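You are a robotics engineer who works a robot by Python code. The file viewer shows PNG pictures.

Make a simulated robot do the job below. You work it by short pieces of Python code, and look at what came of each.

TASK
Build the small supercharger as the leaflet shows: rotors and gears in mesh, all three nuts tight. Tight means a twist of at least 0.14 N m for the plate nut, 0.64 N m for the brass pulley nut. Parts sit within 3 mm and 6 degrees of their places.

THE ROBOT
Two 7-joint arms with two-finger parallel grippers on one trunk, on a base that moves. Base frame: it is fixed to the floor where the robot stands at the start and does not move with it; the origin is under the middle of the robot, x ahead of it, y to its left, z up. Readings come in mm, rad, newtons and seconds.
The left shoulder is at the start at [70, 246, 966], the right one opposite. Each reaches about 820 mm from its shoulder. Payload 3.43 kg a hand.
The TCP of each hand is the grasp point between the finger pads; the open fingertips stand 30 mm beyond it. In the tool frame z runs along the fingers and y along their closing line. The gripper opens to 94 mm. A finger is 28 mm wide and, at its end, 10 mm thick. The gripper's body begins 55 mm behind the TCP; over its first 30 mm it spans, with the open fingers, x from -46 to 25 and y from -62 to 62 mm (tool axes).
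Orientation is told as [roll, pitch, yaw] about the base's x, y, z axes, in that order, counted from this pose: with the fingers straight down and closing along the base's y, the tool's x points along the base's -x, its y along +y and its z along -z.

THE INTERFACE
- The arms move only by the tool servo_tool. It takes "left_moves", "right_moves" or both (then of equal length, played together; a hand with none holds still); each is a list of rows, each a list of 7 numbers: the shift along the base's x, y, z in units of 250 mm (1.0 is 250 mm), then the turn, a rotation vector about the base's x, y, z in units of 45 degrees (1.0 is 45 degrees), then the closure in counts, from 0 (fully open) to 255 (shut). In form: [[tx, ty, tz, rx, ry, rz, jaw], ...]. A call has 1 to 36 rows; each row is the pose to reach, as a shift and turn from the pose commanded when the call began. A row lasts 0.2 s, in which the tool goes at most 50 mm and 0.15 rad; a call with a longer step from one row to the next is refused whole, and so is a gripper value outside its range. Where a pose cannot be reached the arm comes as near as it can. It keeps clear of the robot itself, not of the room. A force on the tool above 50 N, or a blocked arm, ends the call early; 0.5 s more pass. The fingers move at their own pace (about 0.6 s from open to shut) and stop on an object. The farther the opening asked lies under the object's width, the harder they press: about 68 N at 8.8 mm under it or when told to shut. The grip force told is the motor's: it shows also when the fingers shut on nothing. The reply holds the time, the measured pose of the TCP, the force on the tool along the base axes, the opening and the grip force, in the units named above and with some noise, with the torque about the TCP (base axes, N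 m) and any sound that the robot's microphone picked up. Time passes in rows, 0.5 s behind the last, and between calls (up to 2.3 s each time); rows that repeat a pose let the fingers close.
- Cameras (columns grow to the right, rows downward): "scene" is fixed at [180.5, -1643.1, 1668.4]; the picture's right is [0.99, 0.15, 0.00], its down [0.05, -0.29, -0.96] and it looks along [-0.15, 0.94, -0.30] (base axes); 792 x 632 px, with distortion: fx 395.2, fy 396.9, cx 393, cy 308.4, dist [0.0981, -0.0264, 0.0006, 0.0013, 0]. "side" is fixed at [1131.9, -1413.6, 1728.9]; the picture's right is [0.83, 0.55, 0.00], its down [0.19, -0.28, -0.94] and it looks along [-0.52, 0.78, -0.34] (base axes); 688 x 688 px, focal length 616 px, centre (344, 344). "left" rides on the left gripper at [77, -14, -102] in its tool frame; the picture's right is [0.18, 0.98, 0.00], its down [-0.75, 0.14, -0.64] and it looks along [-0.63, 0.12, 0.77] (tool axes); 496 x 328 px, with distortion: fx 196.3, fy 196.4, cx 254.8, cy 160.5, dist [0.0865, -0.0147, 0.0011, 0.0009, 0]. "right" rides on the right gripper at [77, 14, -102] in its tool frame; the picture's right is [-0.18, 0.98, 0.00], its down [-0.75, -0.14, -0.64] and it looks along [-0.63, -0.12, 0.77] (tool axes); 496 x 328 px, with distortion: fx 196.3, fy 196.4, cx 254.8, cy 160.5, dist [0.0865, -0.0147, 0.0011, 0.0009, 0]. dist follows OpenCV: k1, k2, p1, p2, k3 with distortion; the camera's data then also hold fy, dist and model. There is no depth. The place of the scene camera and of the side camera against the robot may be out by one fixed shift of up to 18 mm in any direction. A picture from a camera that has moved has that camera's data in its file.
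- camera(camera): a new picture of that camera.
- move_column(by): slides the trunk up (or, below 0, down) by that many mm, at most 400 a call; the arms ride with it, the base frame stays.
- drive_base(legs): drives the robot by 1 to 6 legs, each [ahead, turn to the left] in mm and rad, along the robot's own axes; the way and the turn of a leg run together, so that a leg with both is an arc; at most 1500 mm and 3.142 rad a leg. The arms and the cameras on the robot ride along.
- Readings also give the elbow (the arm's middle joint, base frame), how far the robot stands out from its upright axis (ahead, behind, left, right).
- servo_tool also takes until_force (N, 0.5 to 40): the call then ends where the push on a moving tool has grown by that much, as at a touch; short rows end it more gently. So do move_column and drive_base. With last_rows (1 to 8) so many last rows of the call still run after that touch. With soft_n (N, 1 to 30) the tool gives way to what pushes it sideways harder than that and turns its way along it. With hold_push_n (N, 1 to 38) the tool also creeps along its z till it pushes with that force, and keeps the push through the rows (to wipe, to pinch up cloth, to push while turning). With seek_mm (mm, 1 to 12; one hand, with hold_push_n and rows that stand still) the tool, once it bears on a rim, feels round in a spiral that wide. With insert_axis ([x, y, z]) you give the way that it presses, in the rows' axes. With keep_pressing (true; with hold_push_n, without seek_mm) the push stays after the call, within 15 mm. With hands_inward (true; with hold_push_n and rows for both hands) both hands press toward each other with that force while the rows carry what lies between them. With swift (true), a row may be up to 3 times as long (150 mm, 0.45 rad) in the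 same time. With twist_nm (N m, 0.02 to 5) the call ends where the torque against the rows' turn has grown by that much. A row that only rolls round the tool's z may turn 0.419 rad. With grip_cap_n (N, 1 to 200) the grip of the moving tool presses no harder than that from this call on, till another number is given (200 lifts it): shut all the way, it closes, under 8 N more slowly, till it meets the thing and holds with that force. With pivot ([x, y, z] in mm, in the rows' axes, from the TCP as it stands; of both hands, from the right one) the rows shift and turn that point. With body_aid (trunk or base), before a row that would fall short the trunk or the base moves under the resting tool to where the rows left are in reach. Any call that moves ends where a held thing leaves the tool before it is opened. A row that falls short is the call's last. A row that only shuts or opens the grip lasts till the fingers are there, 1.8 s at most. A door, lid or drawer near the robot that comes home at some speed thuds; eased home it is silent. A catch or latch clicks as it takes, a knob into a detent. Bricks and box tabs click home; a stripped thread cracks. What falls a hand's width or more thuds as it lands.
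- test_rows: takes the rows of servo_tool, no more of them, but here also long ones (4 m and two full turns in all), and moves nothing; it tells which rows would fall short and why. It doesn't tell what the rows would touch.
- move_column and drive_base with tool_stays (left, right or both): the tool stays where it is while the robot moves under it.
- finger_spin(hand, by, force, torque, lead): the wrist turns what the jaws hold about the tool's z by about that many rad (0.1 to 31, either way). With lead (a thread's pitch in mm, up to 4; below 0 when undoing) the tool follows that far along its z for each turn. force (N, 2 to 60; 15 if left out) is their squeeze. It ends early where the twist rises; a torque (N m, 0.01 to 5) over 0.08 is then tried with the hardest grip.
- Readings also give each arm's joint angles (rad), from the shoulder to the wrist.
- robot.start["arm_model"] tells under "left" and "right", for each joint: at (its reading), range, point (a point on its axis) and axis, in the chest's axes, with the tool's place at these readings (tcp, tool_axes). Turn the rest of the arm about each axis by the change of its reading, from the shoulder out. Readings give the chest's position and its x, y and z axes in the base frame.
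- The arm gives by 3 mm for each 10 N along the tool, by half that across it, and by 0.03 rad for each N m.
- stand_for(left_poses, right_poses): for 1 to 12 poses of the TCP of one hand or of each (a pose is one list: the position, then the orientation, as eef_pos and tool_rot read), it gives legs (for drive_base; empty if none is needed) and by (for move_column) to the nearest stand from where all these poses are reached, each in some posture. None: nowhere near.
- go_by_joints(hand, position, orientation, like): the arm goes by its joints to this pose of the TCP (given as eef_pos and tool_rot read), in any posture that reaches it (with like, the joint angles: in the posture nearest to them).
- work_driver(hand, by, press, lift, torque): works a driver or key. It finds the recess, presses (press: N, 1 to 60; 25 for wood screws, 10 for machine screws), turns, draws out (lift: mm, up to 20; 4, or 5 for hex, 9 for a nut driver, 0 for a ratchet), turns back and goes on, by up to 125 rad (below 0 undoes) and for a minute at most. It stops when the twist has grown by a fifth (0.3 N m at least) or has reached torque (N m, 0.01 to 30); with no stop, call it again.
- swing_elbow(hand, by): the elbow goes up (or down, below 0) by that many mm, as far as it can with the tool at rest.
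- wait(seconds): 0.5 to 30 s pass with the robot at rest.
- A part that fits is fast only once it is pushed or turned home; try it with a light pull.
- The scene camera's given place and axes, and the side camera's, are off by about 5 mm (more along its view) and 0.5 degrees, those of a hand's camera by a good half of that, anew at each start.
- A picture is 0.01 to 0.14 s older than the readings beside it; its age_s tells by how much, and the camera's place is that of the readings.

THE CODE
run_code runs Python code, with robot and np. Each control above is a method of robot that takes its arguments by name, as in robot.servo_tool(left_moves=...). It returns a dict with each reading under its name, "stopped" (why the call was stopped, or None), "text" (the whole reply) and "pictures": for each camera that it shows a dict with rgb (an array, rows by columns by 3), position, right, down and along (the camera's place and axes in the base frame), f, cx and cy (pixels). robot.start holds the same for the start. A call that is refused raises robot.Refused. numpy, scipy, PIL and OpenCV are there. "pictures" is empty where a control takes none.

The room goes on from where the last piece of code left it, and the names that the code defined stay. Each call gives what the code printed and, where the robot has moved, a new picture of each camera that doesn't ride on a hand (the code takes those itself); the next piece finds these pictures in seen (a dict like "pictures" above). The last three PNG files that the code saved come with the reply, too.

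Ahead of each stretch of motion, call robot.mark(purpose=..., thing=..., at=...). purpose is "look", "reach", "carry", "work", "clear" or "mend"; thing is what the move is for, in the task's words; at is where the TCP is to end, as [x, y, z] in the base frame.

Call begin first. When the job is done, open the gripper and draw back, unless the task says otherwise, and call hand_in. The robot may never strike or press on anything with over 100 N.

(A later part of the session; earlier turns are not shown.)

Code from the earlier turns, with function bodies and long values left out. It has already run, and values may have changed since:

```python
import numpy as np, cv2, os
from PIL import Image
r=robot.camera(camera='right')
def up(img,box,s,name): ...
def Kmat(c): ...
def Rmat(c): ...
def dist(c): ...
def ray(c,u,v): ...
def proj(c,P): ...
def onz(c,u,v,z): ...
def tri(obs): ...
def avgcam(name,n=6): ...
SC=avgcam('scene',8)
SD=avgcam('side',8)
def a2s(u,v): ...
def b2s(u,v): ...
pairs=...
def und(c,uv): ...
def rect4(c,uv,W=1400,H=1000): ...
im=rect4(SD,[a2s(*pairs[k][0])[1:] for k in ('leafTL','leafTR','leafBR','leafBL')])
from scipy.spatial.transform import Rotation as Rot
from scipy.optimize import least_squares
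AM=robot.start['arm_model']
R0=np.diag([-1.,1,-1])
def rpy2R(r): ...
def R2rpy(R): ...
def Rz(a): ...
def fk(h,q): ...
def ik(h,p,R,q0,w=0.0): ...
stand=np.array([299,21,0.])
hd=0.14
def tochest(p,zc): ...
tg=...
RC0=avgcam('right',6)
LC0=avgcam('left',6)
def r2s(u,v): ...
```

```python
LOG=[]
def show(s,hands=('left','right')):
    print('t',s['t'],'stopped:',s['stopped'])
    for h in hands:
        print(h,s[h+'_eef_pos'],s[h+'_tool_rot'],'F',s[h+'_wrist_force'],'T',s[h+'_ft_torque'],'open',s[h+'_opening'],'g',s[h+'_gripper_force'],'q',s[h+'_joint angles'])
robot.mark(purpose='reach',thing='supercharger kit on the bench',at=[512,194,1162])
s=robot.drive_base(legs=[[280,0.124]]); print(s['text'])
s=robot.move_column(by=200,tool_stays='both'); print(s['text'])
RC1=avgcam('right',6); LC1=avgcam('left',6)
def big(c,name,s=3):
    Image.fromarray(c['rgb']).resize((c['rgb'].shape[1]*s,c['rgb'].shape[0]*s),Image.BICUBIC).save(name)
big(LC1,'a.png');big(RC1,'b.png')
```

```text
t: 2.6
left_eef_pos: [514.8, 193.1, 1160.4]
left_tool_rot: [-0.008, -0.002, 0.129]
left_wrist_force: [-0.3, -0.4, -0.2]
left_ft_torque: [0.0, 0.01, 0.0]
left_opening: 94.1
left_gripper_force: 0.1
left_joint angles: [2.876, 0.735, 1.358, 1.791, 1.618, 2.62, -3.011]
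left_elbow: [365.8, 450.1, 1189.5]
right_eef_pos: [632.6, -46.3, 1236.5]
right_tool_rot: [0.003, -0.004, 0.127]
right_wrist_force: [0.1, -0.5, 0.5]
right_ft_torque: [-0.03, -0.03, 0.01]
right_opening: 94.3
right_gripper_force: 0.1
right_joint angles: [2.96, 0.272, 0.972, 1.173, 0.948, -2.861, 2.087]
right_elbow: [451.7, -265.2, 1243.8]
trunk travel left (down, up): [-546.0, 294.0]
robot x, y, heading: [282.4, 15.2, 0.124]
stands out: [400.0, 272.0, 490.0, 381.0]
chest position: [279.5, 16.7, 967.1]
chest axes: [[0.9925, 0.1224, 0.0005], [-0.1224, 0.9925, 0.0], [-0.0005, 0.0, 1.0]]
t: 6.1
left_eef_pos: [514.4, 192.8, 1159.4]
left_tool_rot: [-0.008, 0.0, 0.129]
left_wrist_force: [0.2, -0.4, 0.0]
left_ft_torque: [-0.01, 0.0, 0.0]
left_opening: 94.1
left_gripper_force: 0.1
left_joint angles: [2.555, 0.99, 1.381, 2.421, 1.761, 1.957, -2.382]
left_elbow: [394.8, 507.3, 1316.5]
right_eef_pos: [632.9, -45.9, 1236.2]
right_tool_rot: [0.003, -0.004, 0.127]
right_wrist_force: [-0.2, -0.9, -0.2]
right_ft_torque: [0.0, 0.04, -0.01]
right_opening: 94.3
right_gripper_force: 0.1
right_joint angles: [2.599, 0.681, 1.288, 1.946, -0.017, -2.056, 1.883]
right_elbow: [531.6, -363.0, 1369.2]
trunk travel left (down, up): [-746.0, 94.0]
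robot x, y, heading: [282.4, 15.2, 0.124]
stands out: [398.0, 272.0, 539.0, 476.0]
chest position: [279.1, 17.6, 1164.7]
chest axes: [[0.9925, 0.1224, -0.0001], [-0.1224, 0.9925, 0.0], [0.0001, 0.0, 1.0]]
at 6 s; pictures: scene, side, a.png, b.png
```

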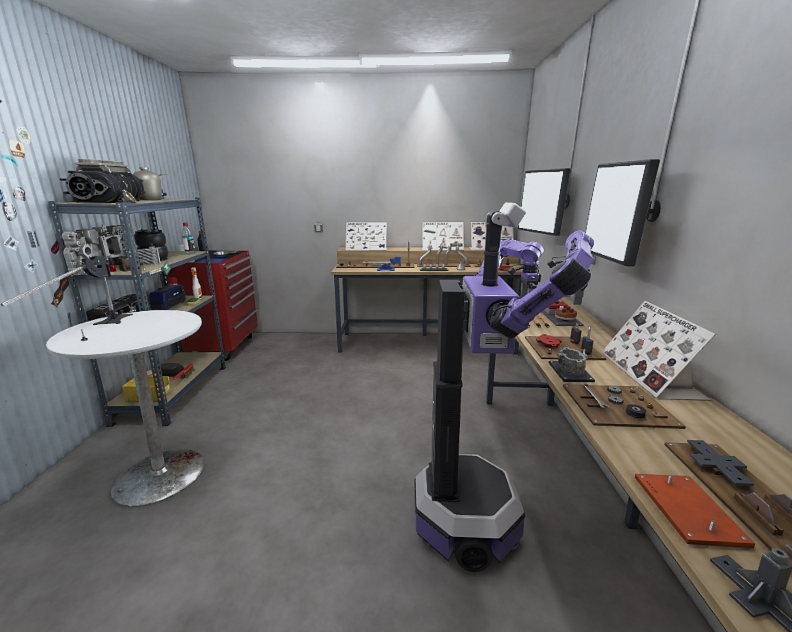

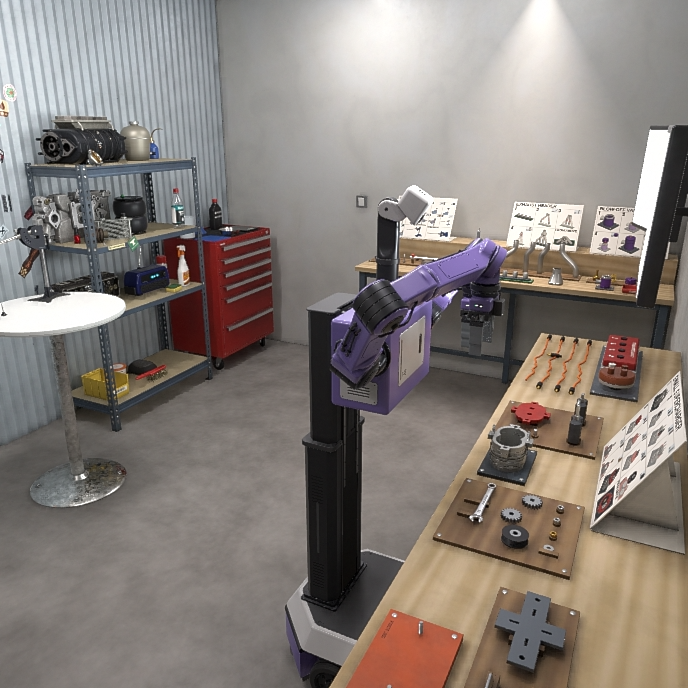

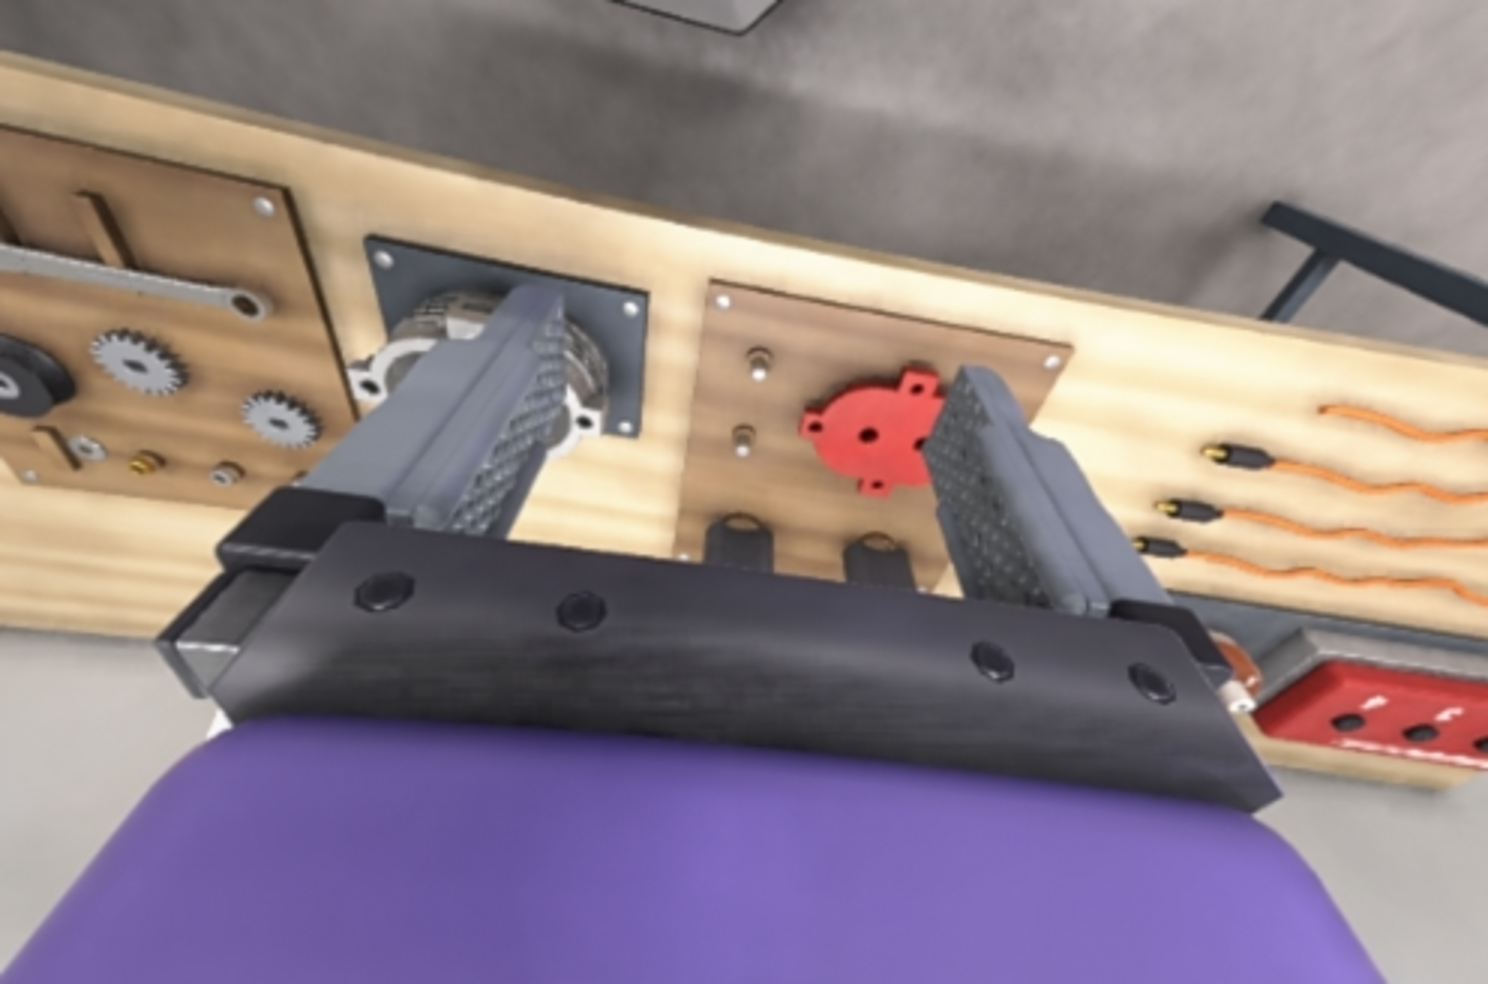

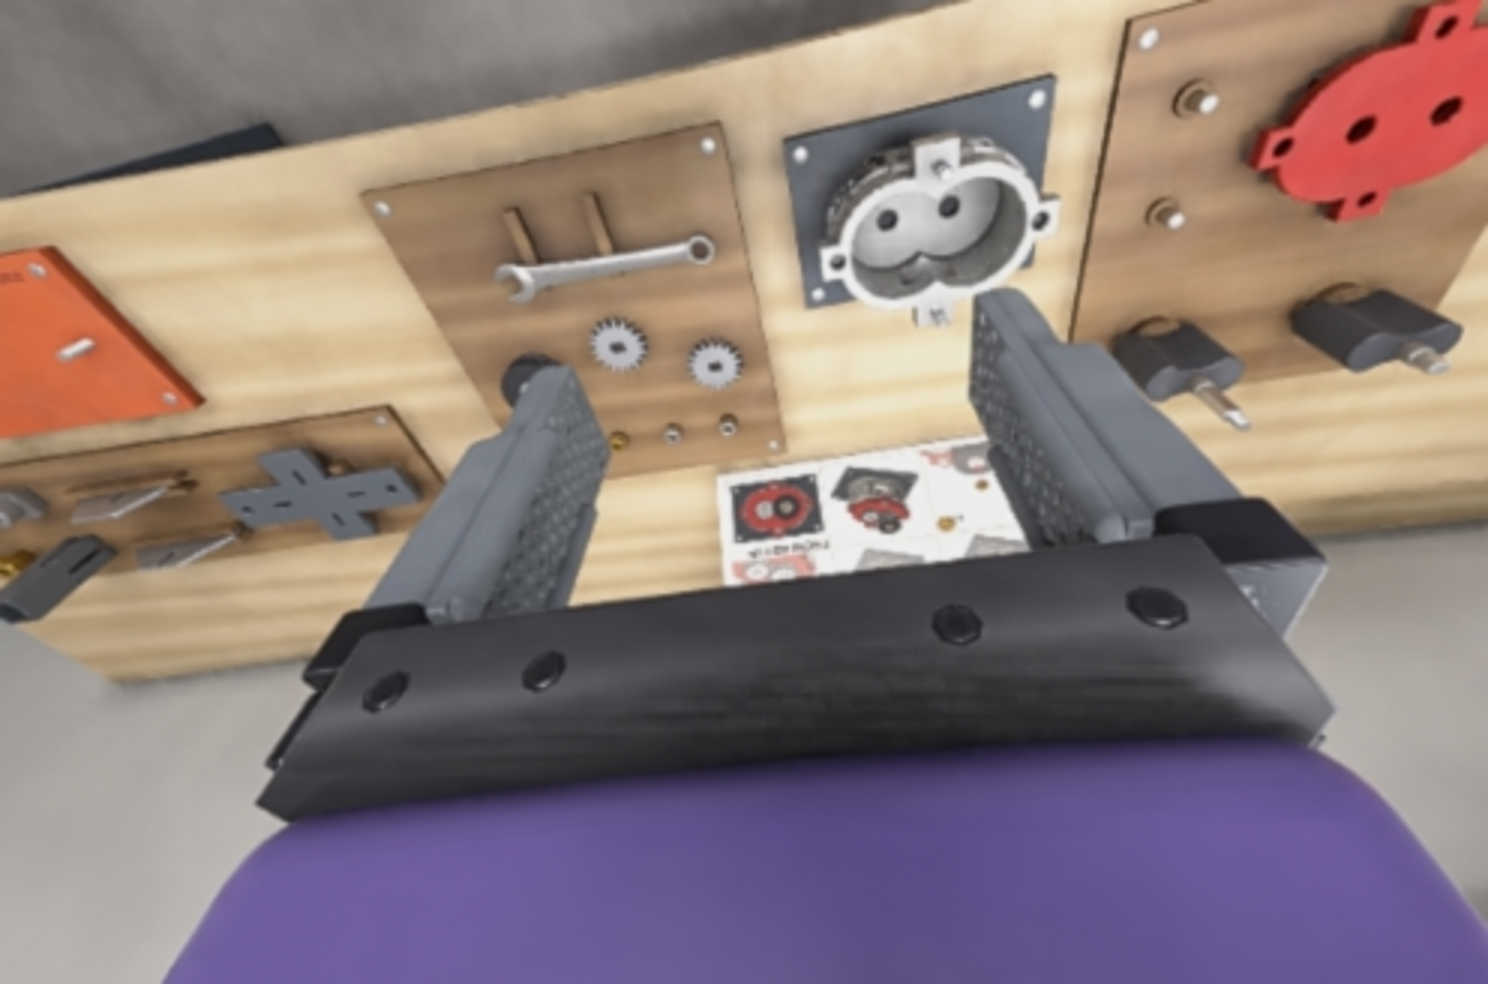

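```python
c=robot.camera(camera='right'); print(c.keys())
ps=np.array([robot.camera(camera='right')['pictures']['right']['position'] for i in range(8)]); print(ps, ps.std(0))
def s3(c,u,v,s=3): return (c,(u+.5)/s-.5,(v+.5)/s-.5)
M={'base_nearR':((384,258),(800,154)),'base_nearL':((630,308),(1037,98)),'trayR_nearL':((263,206),(708,146)),'trayL_nearR':((723,301),(1149,38)),
'pinA':((759,372),(1209,102)),'pinB':((743,449),(1176,220)),'earR':((369,386),(838,261)),'earL':((585,421),(1042,218)),'gearA':((139,362),(618,346)),'gearB':((280,423),(716,366)),
'plR':((815,427),(1281,148)),'plN':((917,388),(1446,24)),'plF':((878,486),(1366,203)),'plS1':((869,434),(1361,129))}
for k,(a,b) in M.items():
    p,e=tri([s3(LC1,*a),s3(RC1,*b)]); print(k,p.round(1),e)
print('leafBR',tri([s3(RC1,718,475),a2s(*pairs['leafBR'][0])]))
print('rotlong',tri([s3(RC1,1238,420),a2s(*pairs['rotR'][0])]))
print('rotshort',tri([s3(RC1,1438,365),a2s(*pairs['rotL'][0])]))
```

```text
dict_keys(['stopped', 'text', 'taken', 'pictures'])
[[ 553.7  -40.1 1338.1]
 [ 553.7  -40.1 1338.1]
 [ 553.7  -40.1 1338.1]
 [ 553.7  -40.1 1338.1]
 [ 553.7  -40.1 1338.1]
 [ 553.7  -40.1 1338.1]
 [ 553.7  -40.1 1338.1]
 [ 553.7  -40.1 1338.1]] [1.13686838e-13 0.00000000e+00 2.27373675e-13]
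base_nearR [649.1 -20.6 872.7] [0.3, 0.3]
base_nearL [629.5 131.6 876.3] [0.3, 0.3]
trayR_nearL [640.6 -83.7 871.5] [0.5, 0.5]
trayL_nearR [605.5 190.3 875.2] [0.6, 0.6]
pinA [637.8 226.5 896.8] [0.9, 0.9]
pinB [705.6 234.9 896.2] [0.9, 0.9]
earR [ 6.962e+02 -4.000e-01  9.448e+02] [1.0, 1.0]
earL [679.7 123.9 946.2] [0.9, 0.9]
gearA [ 780.9 -178.9  875.8] [1.2, 1.2]
gearB [801.3 -97.  882.4] [0.8, 0.8]
plR [666.9 279.2 899.4] [0.7, 0.7]
plN [612.9 333.9 901.5] [0.5, 0.5]
plF [705.3 348.1 899.3] [1.2, 1.2]
plS1 [660.7 320.1 899.5] [1.2, 1.2]
leafBR (array([ 942.59502329, -111.95836656,  859.56513603]), [0.8, 0.8])
rotlong (array([806.38919321, 262.22331299, 996.78686506]), [0.6, 0.6])
rotshort (array([791.43713436, 390.87284629, 967.53710933]), [0.2, 0.2])
at 6 s; pictures: none, as the robot has not moved
```

```python
ST={'s':s}
def pose(h):
    s=ST['s']; return np.array(s[h+'_eef_pos'],float), rpy2R(s[h+'_tool_rot'])
CT={};CP={}
for h,c in (('left',LC1),('right',RC1)):
    p,R=pose(h); CT[h]=Rmat(c)@R; CP[h]=R.T@(c['position']-p); print(CT[h].round(4),CP[h].round(2))
print('lightbox',tri([(SC,625,265),(SD,636,303)]),tri([(SC,650,160),(SD,650,126)]),tri([(SC,583,247),(SD,634,245)]))
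BL=np.array([884,295,858.]);BR=np.array([942.6,-112,860]);TL=np.array([1032,317,1115.])
er=(BR-BL)/np.linalg.norm(BR-BL); eu=TL-BL; eu-=er*(er@eu); eu/=np.linalg.norm(eu); nn=np.cross(er,eu); print(er,eu,nn)
Rc=np.array([-er,eu,-nn]); Rt=Rc.T@CT['right']
U,_,Vt=np.linalg.svd(Rt); Rt=U@Vt
LP=[]
for hh in (325,198):
    cp=BL+er*215+eu*hh+nn*250
    tp=cp-Rt@CP['right']; LP.append(tp); print(cp.round(),tp.round(),R2rpy(Rt).round(3))
from scipy.interpolate import PchipInterpolator, CubicSpline
from scipy.spatial.transform import Slerp
JAW={'left':0,'right':0}
def mm2jaw(w): return float(np.clip((94-w)/94*255,0,255))
def path(h,way,n=None,v=38,w=0.115,jaw=None,jspan=(0,1),p0=None,R0_=None):
    """way: list of (pos,R or None); smooth rows through them"""
    p,R=pose(h)
    if p0 is not None: p,R=p0,R0_
    Ps=[p];rv=[np.zeros(3)];Rp=R
    for a,b in way:
        Ps.append(np.array(a,float)); Rn=Rp if b is None else b
        r=Rot.from_matrix(Rn@R.T).as_rotvec()
        if np.linalg.norm(r)>1e-6:
            alt=r*(1-2*np.pi/np.linalg.norm(r))
            if np.linalg.norm(alt-rv[-1])<np.linalg.norm(r-rv[-1]): r=alt
        rv.append(r); Rp=Rn
    Ps=np.array(Ps)-p; rv=np.array(rv)
    cost=np.maximum(np.linalg.norm(np.diff(Ps,axis=0),axis=1)/v,np.linalg.norm(np.diff(rv,axis=0),axis=1)/w)+1e-3
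    sk=np.r_[0,np.cumsum(cost)]
    f=PchipInterpolator(sk,np.c_[Ps,rv])
    auto=n is None
    if auto: n=max(2,int(np.ceil(sk[-1]*1.15))+1)
    while True:
        t=np.arange(0,n+1)/n
        wv=np.minimum(1,np.minimum((np.arange(n)+1)/2.5,(n-np.arange(n))/2.5)); u=np.r_[0,np.cumsum(wv)]/wv.sum()
        X=f(u*sk[-1])
        if not auto or (np.linalg.norm(np.diff(X[:,:3],axis=0),axis=1).max()<49 and np.linalg.norm(np.diff(X[:,3:],axis=0),axis=1).max()<0.147): break
        n+=1
    j0=JAW[h]; j1=j0 if jaw is None else jaw
    jj=j0+(j1-j0)*np.clip((t-jspan[0])/(jspan[1]-jspan[0]),0,1)
    return [list(map(float,np.r_[X[i,:3]/250,X[i,3:]/(np.pi/4),jj[i]])) for i in range(1,n+1)]
def servo(L=None,R=None,**kw):
    a={}
    if L is not None and R is not None:
        n=max(len(L),len(R)); L=L+[L[-1]]*(n-len(L)); R=R+[R[-1]]*(n-len(R))
    if L is not None: a['left_moves']=L
    if R is not None: a['right_moves']=R
    s=robot.servo_tool(**a,**kw); ST['s']=s
    if L is not None: JAW['left']=L[-1][6]
    if R is not None: JAW['right']=R[-1][6]
    LOG.append(s); return s
HD=0.125
def Ryaw(a): return Rz(a)@R0
rr=path('right',[(LP[0],Rt)]); print(len(rr))
print(robot.test_rows(right_moves=rr)['text'])
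```

```text
[[ 1.830e-01  9.831e-01 -9.000e-04]
 [-7.535e-01  1.396e-01 -6.425e-01]
 [-6.315e-01  1.182e-01  7.663e-01]] [  76.57  -14.28 -101.69]
[[-1.877e-01  9.822e-01  1.000e-04]
 [-7.540e-01 -1.440e-01 -6.408e-01]
 [-6.294e-01 -1.204e-01  7.677e-01]] [  77.42   16.09 -102.16]
lightbox (array([ 912.73477778,  252.54710318, 1311.8699787 ]), [9.3, 9.3]) (array([ 893.58519847,  168.69444957, 1733.70915781]), [7.6, 7.6]) (array([ 835.7392653 ,  612.18292334, 1366.42244354]), [20.2, 20.2])
[ 0.14250909 -0.98978154  0.00486379] [0.49740333 0.07586297 0.86419601] [-0.85573424 -0.12073652  0.50313179]
[ 862.   77. 1266.] [ 971.   91. 1197.] [-0.073 -0.341  0.345]
[ 799.   67. 1156.] [ 907.   81. 1087.] [-0.073 -0.341  0.345]
13
right hand would fall short: row 12, 13 (row 12: the arm is stretched; short by 8.0 mm and 0.0 rad; the last pose is in reach with the trunk moved by 50.0 mm; with body_aid the robot looks for a place from which the rows are in reach)
at 6 s; pictures: scene, side
```

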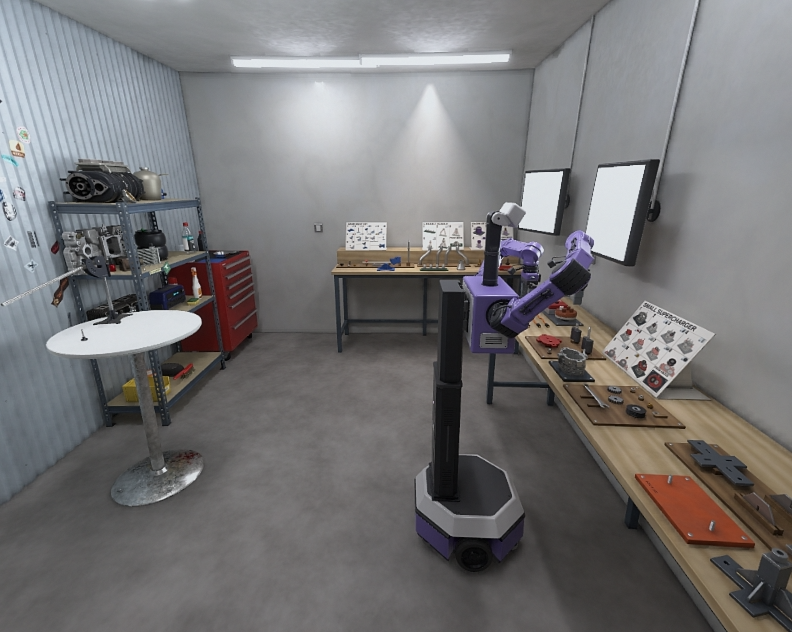

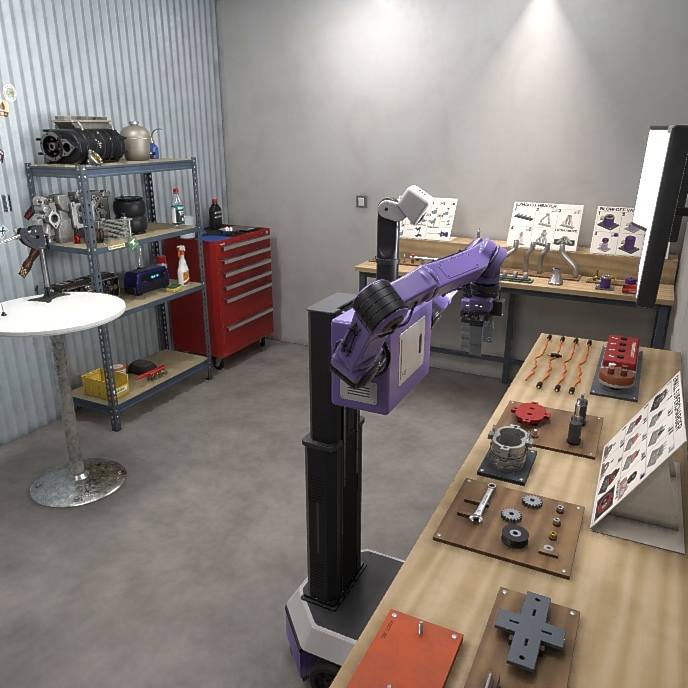

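```python
up(SC['rgb'],(500,140,700,300),6,'a.png')
up(SD['rgb'],(590,110,688,330),5,'b.png')
```

```text
at 6 s; pictures: a.png, b.png
```

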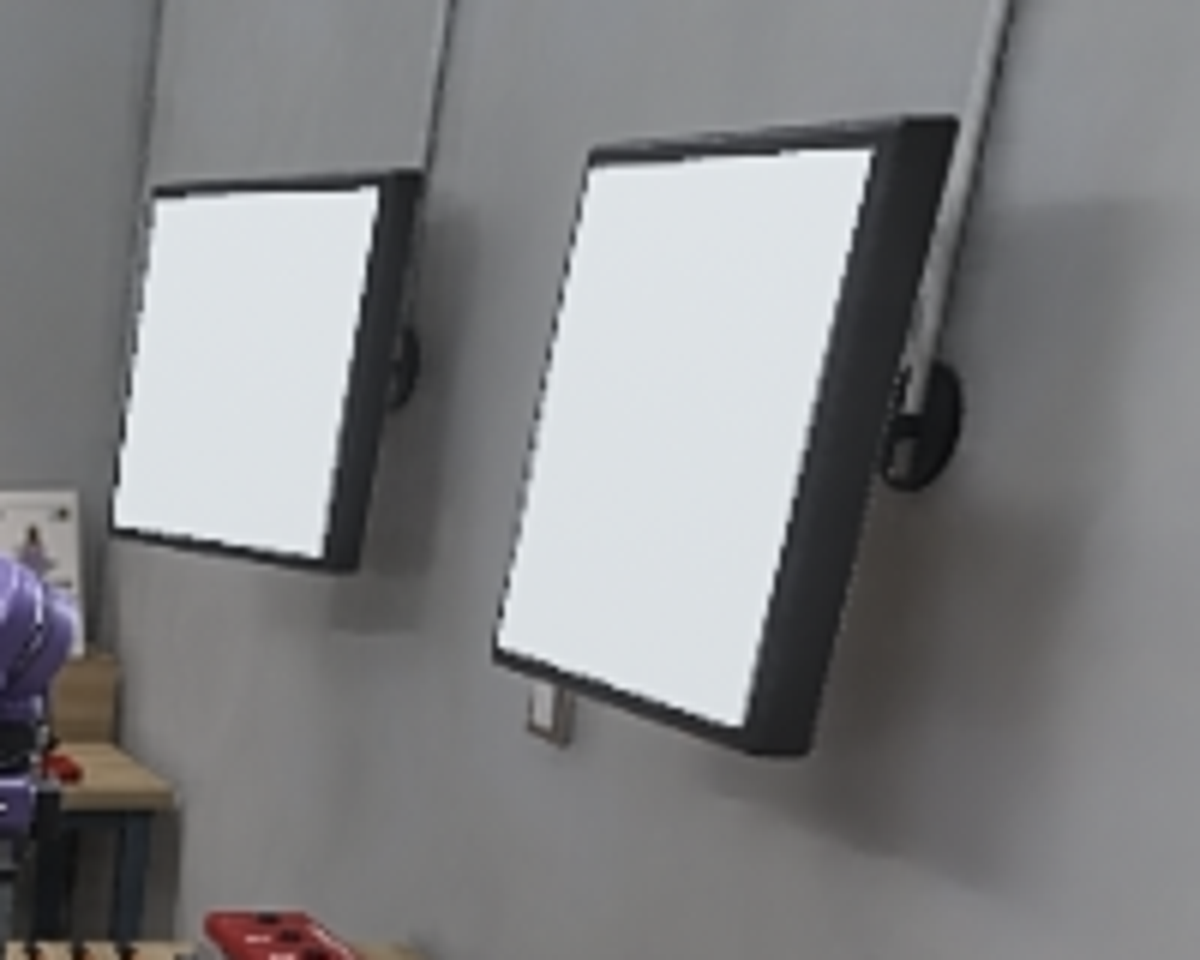

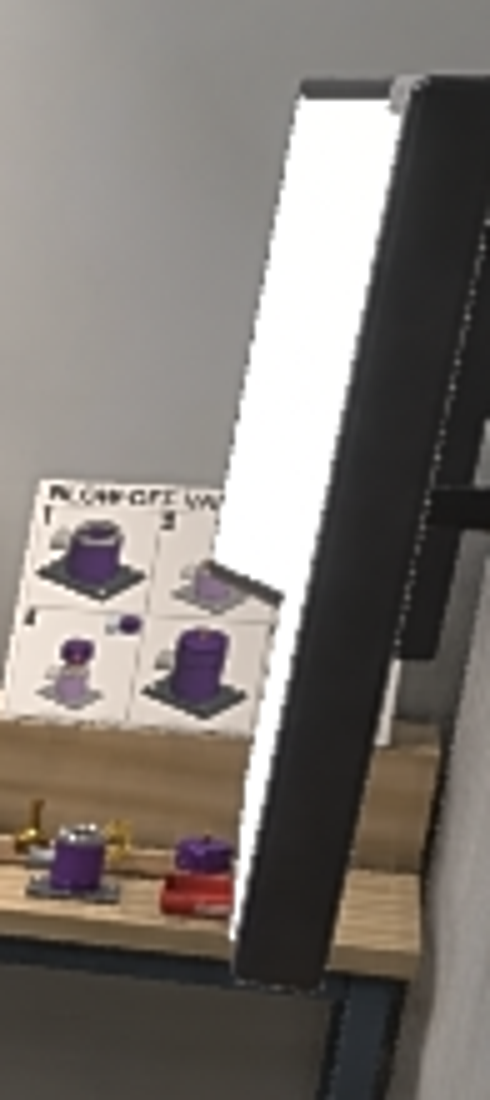

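```python
LP=[]
for tilt,hh in ((37,185),(18,175),(0,168)):
    a=np.radians(tilt); al=-nn*np.cos(a)+eu*np.sin(a); dn=eu*np.cos(a)+nn*np.sin(a)
    Rt=np.array([-er,dn,al]).T@CT['right']; U,_,Vt=np.linalg.svd(Rt); Rt=U@Vt
    cp=BL+er*215+eu*hh+nn*228
    LP.append((cp-Rt@CP['right'],Rt)); print(cp.round(),LP[-1][0].round(),R2rpy(Rt).round(2))
rr=path('right',[LP[0]])
ll=path('left',[((670,300,1075),Ryaw(HD))],n=len(rr))
t=robot.test_rows(right_moves=rr,left_moves=ll)['text']; print(t)
if 'short' not in t:
    robot.mark(purpose='look',thing='leaflet',at=list(LP[0][0]))
    s=servo(ll,rr); show(s)
    LF=[avgcam('right',5)]; LC2=avgcam('left',5)
    Image.fromarray(LF[0]['rgb'][:200][::-1,::-1]).resize((496*4,800),Image.BICUBIC).save('a.png')
    big(LC2,'b.png')
```

```text
[ 812.   69. 1134.] [ 939.   86. 1144.] [-0.29 -0.97  0.49]
[ 807.   68. 1125.] [ 931.   84. 1093.] [-0.15 -0.65  0.38]
[ 803.   67. 1119.] [ 911.   81. 1050.] [-0.07 -0.34  0.35]
every row is in reach
t 8.9 stopped: None
left [671.8, 301.7, 1077.0] [-0.003, 0.002, 0.122] F [0.3, 0.8, -0.2] T [-0.01, 0.01, 0.0] open 94.1 g 0.0 q [2.354, 1.051, 1.012, 2.087, 1.377, 1.843, -2.801]
right [938.8, 85.7, 1145.6] [-0.285, -0.96, 0.477] F [0.0, 0.4, 0.2] T [0.01, 0.02, -0.02] open 94.3 g 0.1 q [2.04, 0.278, 1.227, 1.492, -1.733, -1.279, 1.587]
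at 9 s; pictures: scene, side, a.png, b.png
```

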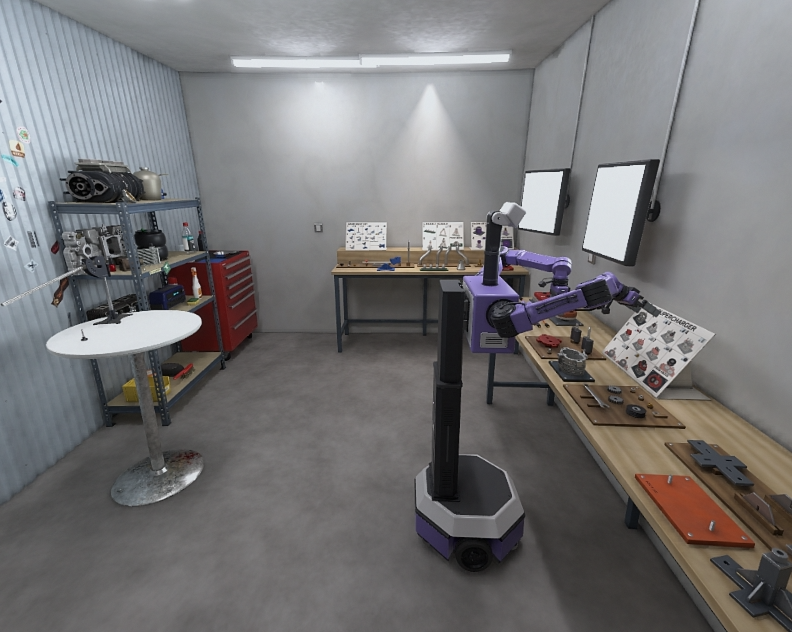

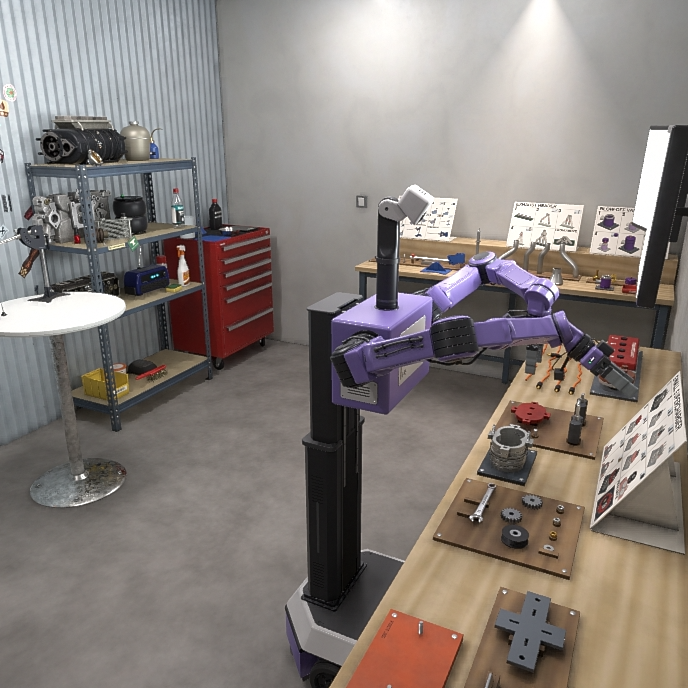

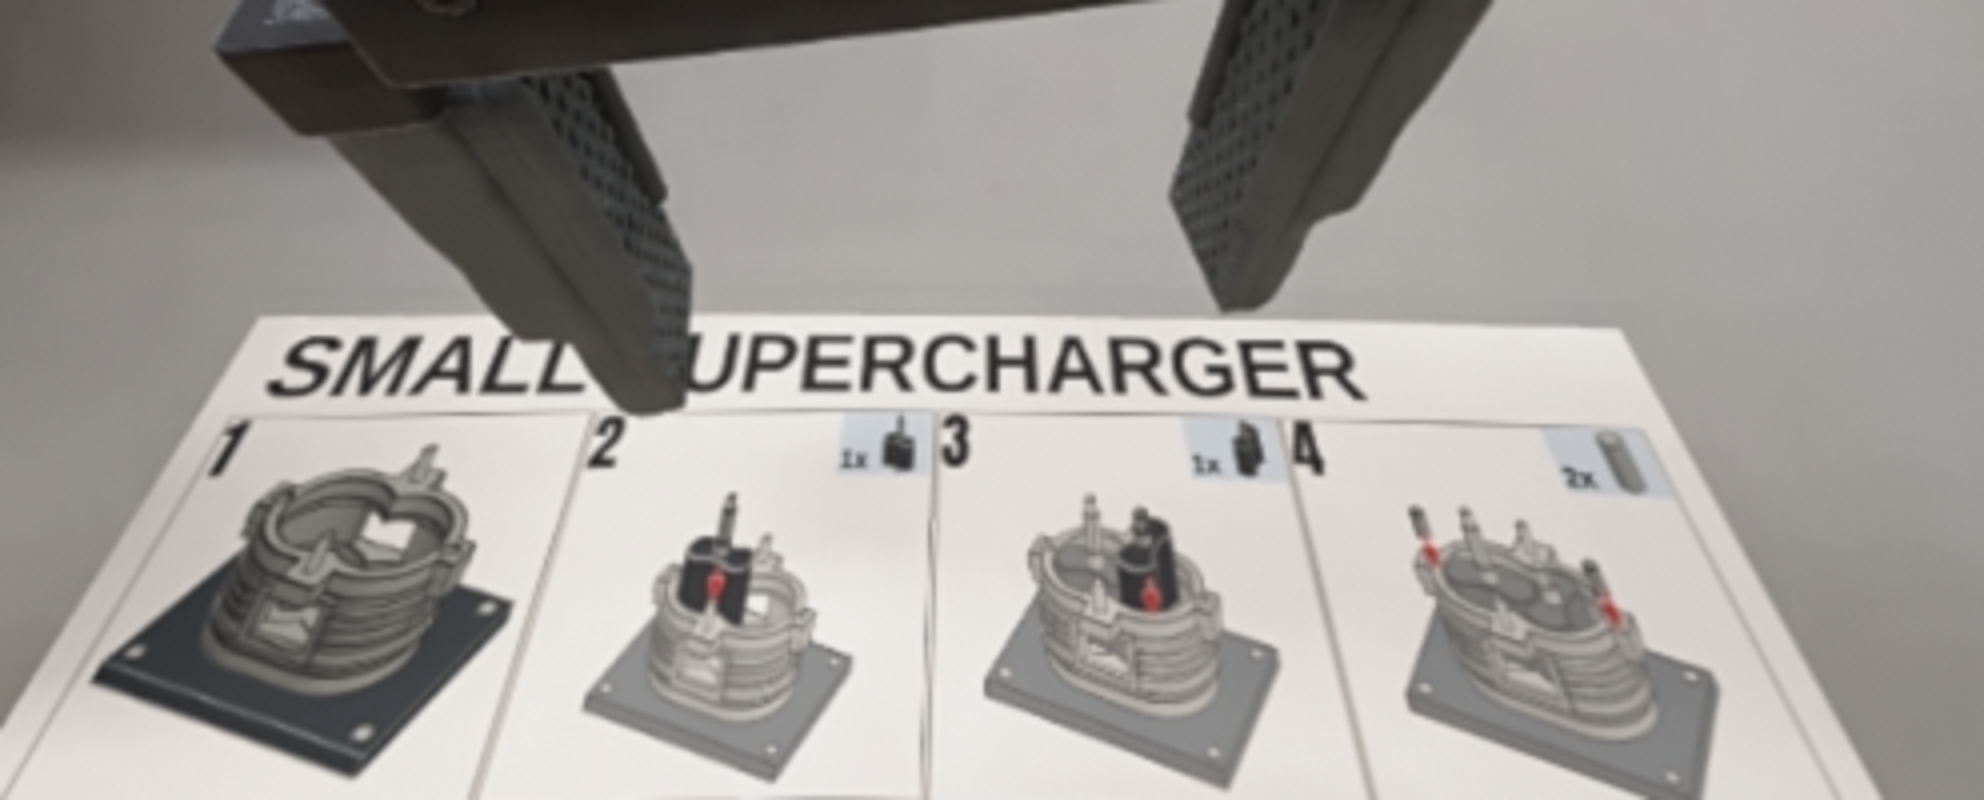

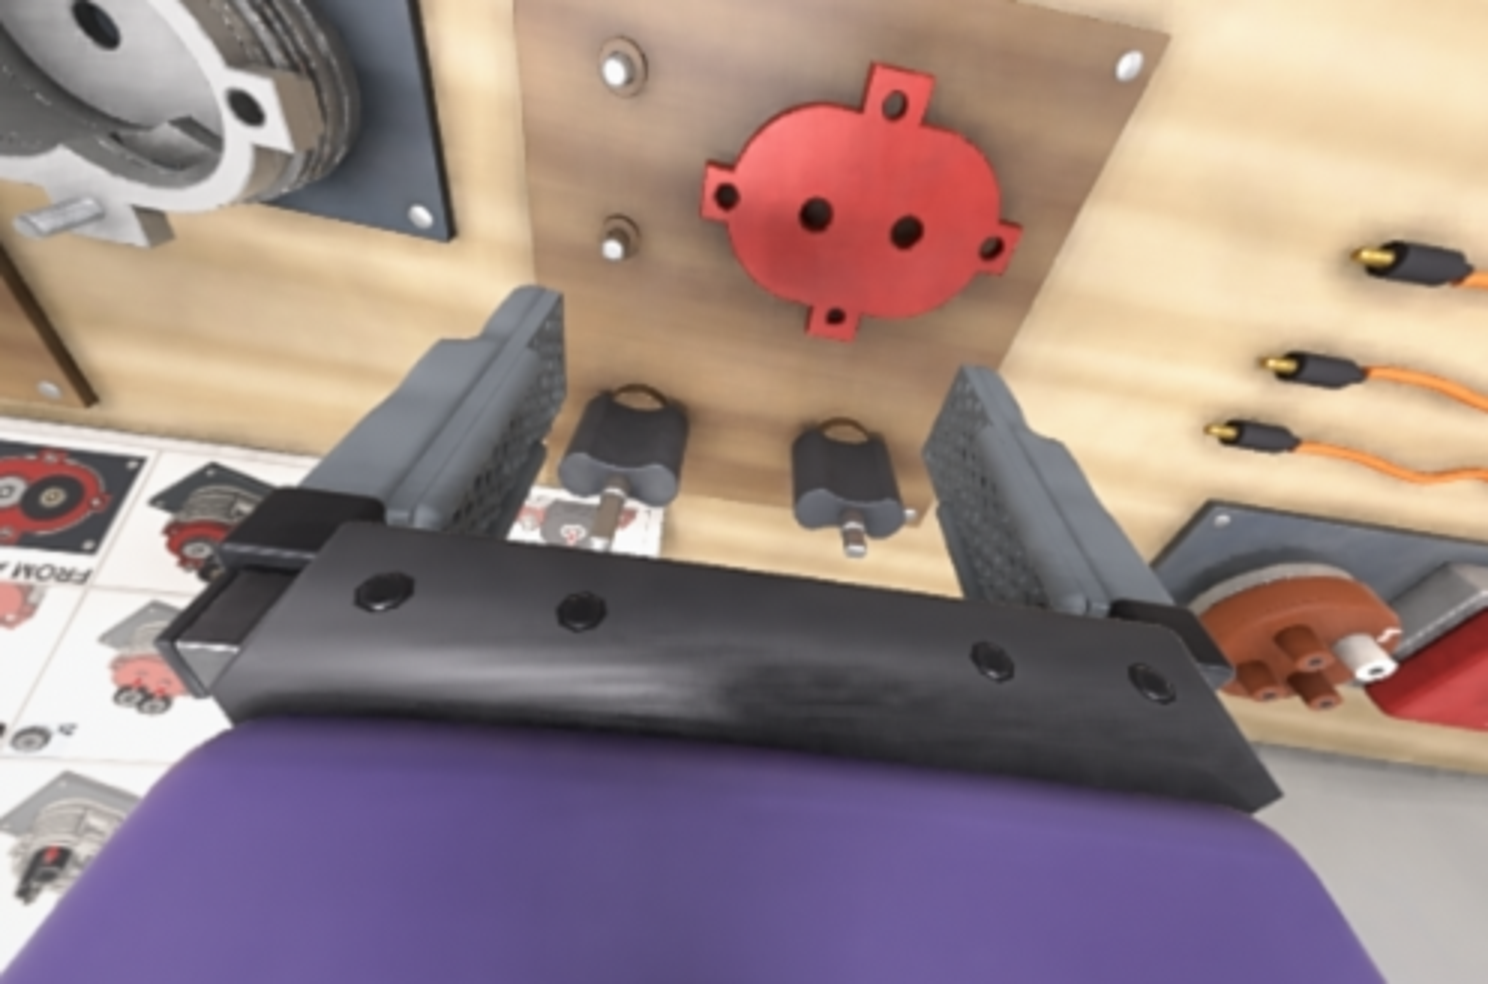

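```python
robot.mark(purpose='look',thing='leaflet',at=list(LP[2][0]))
for k in (1,2):
    s=servo(R=path('right',[LP[k]])); show(s,['right'])
    LF.append(avgcam('right',5))
def planeimg(c,O,ex,ey,W,H,sc,interp=cv2.INTER_CUBIC):
    g=np.stack(np.meshgrid(np.arange(int(W*sc)),np.arange(int(H*sc))),-1).reshape(-1,2)/sc
    P=np.array(O,float)+g[:,:1]*ex+g[:,1:]*ey
    m=proj(c,P).reshape(int(H*sc),int(W*sc),2).astype(np.float32)
    return cv2.remap(c['rgb'],m[...,0],m[...,1],interp)
Image.fromarray(planeimg(LF[0],BL+eu*280-er*10,er,-eu,440,115,4.5)).save('a.png')
Image.fromarray(planeimg(LF[1],BL+eu*195-er*10,er,-eu,440,115,4.5)).save('b.png')
Image.fromarray(planeimg(LF[2],BL+eu*110-er*10,er,-eu,440,115,4.5)).save('c.png')
```

```text
t 10.4 stopped: None
right [932.4, 84.9, 1093.2] [-0.149, -0.652, 0.385] F [-0.9, 0.2, 0.5] T [0.03, -0.01, -0.01] open 94.3 g 0.1 q [1.957, 0.234, 1.264, 1.339, -1.388, -1.351, 1.363]
t 12.0 stopped: None
right [910.4, 80.9, 1048.8] [-0.075, -0.339, 0.348] F [-0.1, 0.4, -0.4] T [-0.01, -0.03, 0.0] open 94.3 g 0.1 q [1.869, 0.173, 1.3, 1.169, -1.052, -1.539, 1.232]
at 12 s; pictures: scene, side, a.png, b.png, c.png
```

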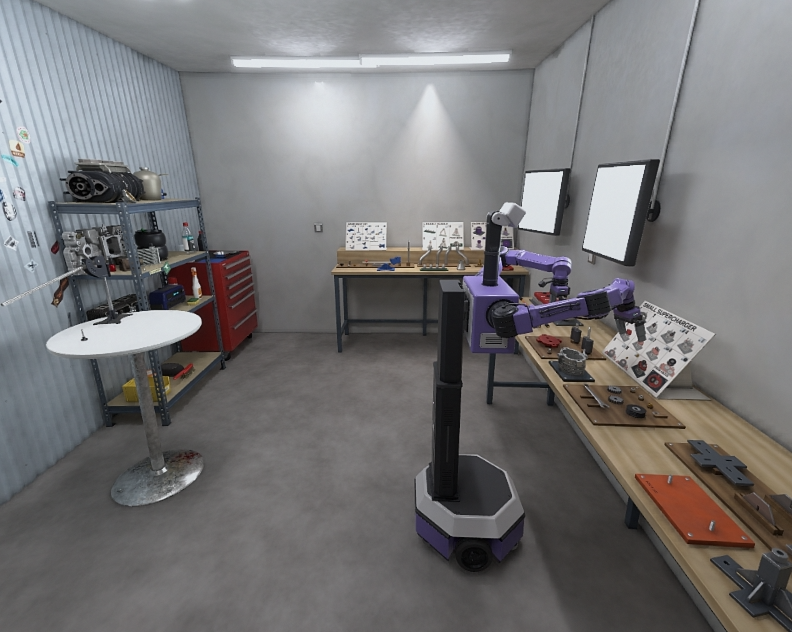

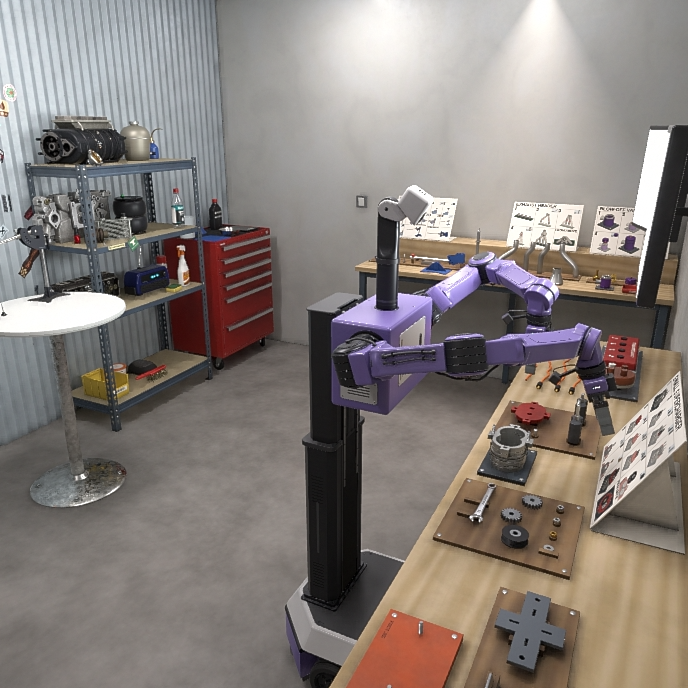

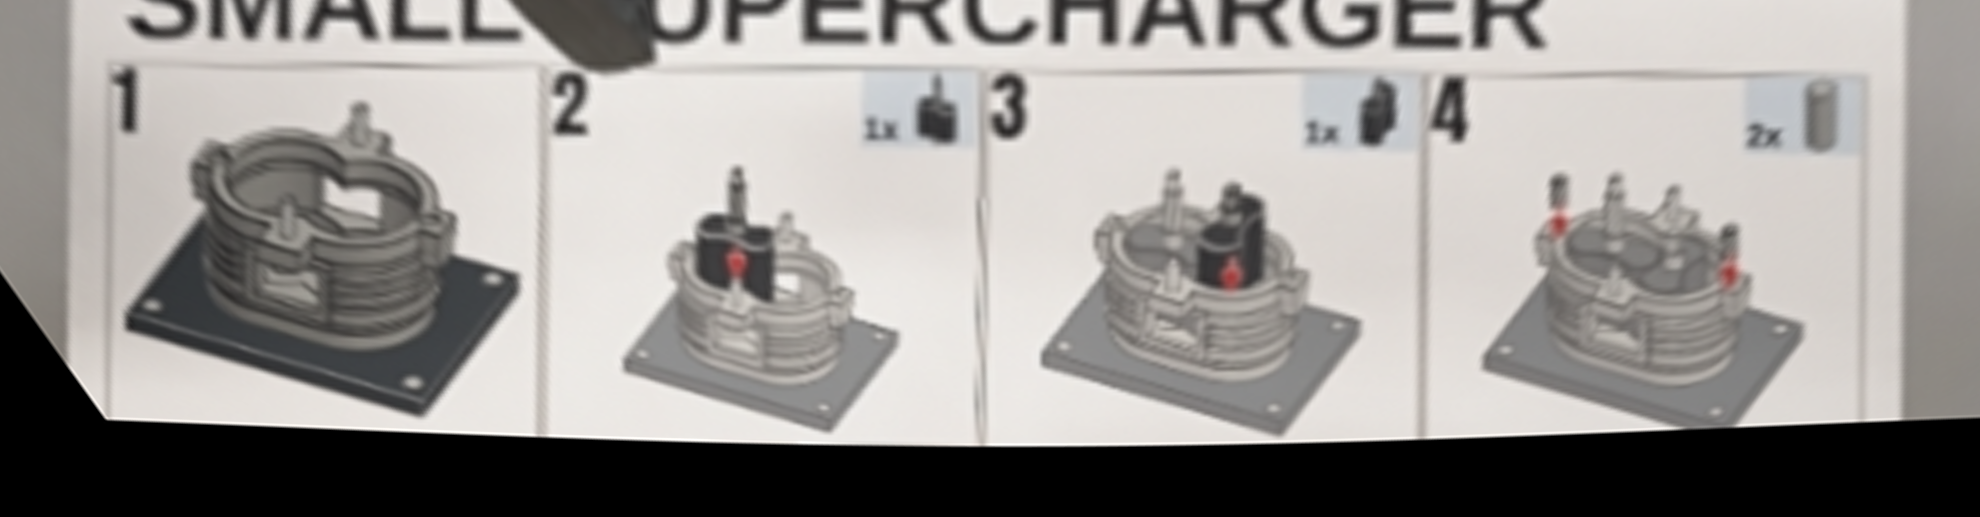

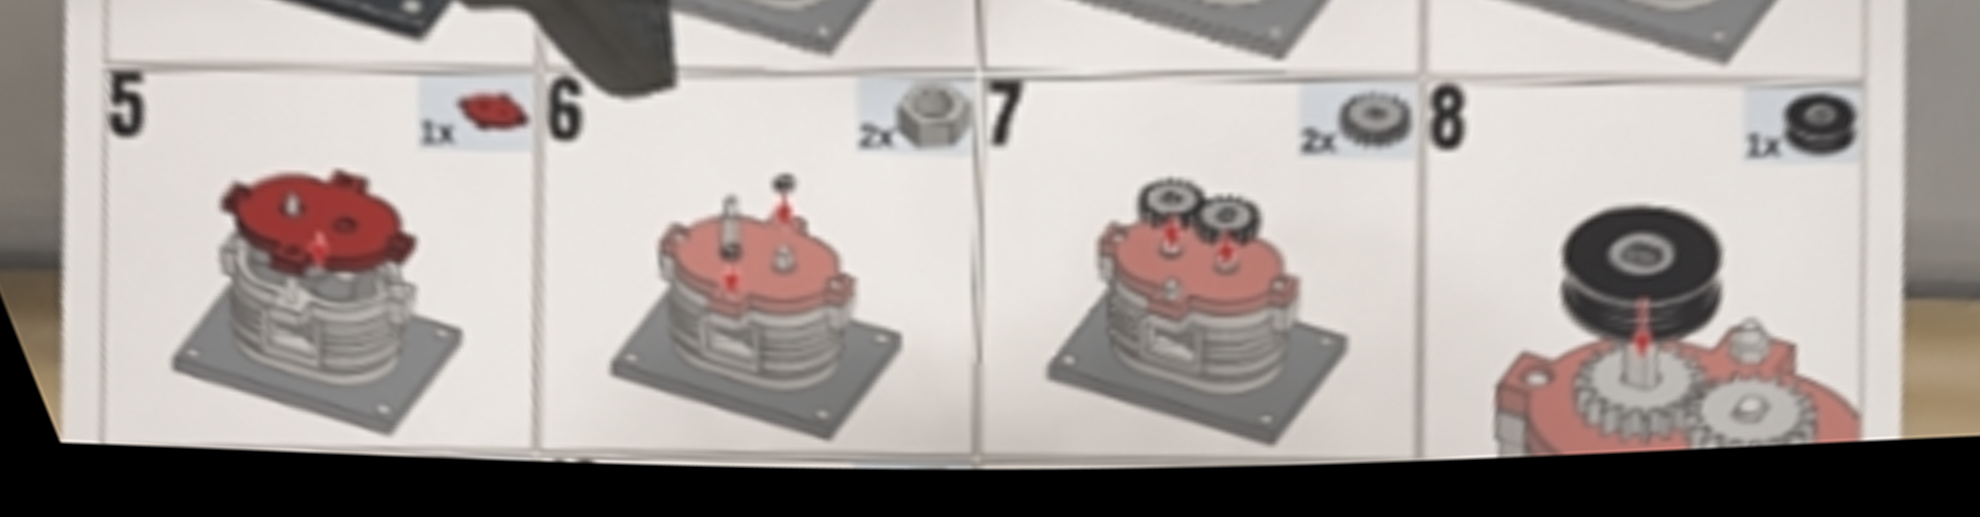

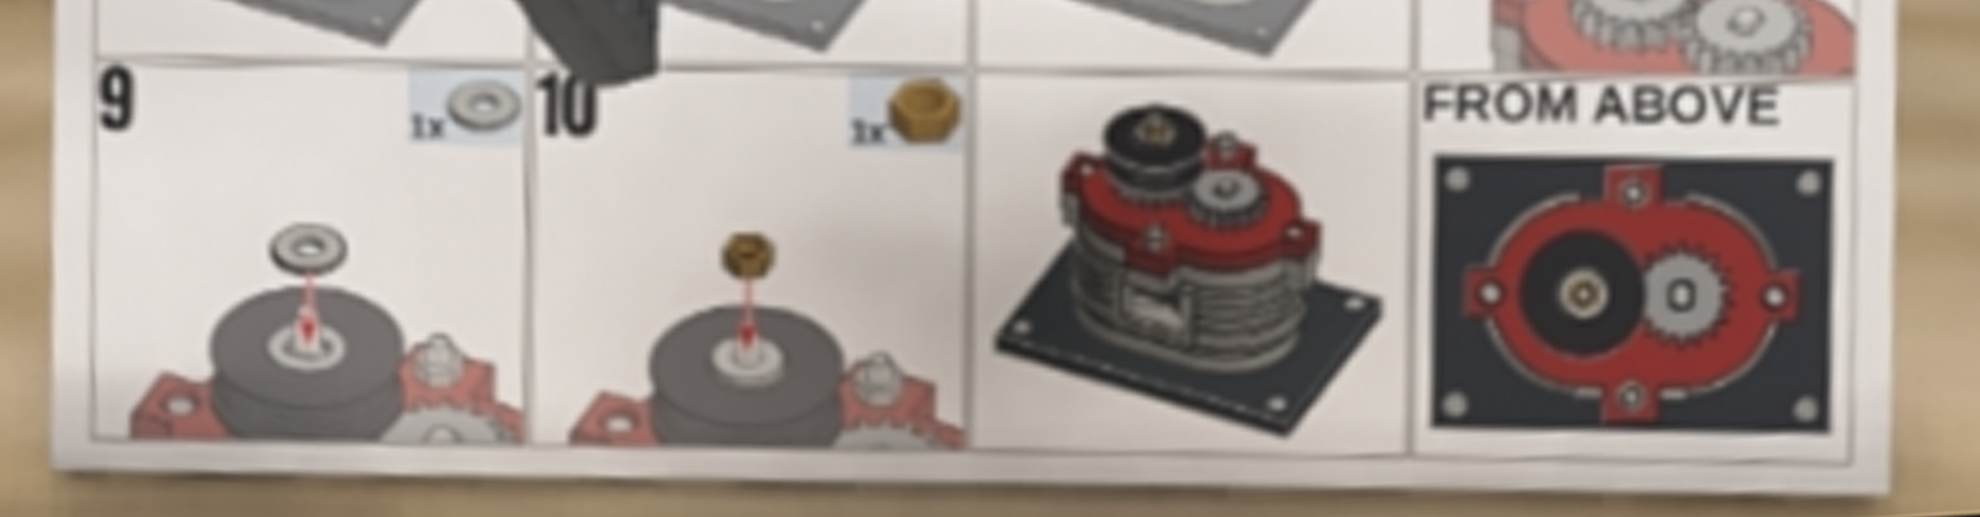

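```python
VIEWS={}
def snap(h,name,n=6):
    c=avgcam(h,n); c['hand']=h; c['tp'],c['tR']=pose(h); c['s']=ST['s']; VIEWS[name]=c; return c
for nm,c,h in (('LC0',LC0,'left'),('LC1',LC1,'left'),('LC2',LC2,'left'),('RC0',RC0,'right'),('RC1',RC1,'right'),('LF0',LF[0],'right'),('LF1',LF[1],'right'),('LF2',LF[2],'right')):
    c['hand']=h; VIEWS[nm]=c
print(tri([s3(LC2,599,545),s3(RC1,1238,420)]),tri([s3(LC2,855,549),s3(RC1,1438,365)]))
rr=path('right',[((702,52,1025),Ryaw(HD))],n=17)
ll=path('left',[((803,262,1060),Ryaw(HD+np.pi/2))],n=17)
t=robot.test_rows(right_moves=rr,left_moves=ll)['text']; print(t)
if 'short' not in t:
    robot.mark(purpose='reach',thing='long-shaft rotor',at=[803,262,1060])
    s=servo(ll,rr); show(s)
    big(snap('left','L3'),'a.png'); big(snap('right','R3'),'b.png')
```

```text
(array([808.31305412, 266.01786857, 989.21063331]), [2.6, 2.6]) (array([789.36138441, 387.30122032, 970.52519112]), [0.3, 0.3])
every row is in reach
t 15.9 stopped: None
left [800.9, 261.7, 1057.5] [0.005, -0.003, 1.692] F [-0.2, 0.4, -0.5] T [0.01, -0.02, -0.01] open 94.1 g 0.0 q [2.059, 0.637, 1.138, 1.539, 1.415, 1.773, -1.326]
right [701.6, 52.9, 1023.6] [0.001, -0.002, 0.124] F [0.0, 0.5, 0.0] T [0.02, 0.01, 0.01] open 94.3 g 0.0 q [2.035, 0.387, 1.243, 1.855, -0.721, -1.585, 1.817]
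at 16 s; pictures: scene, side, a.png, b.png
```

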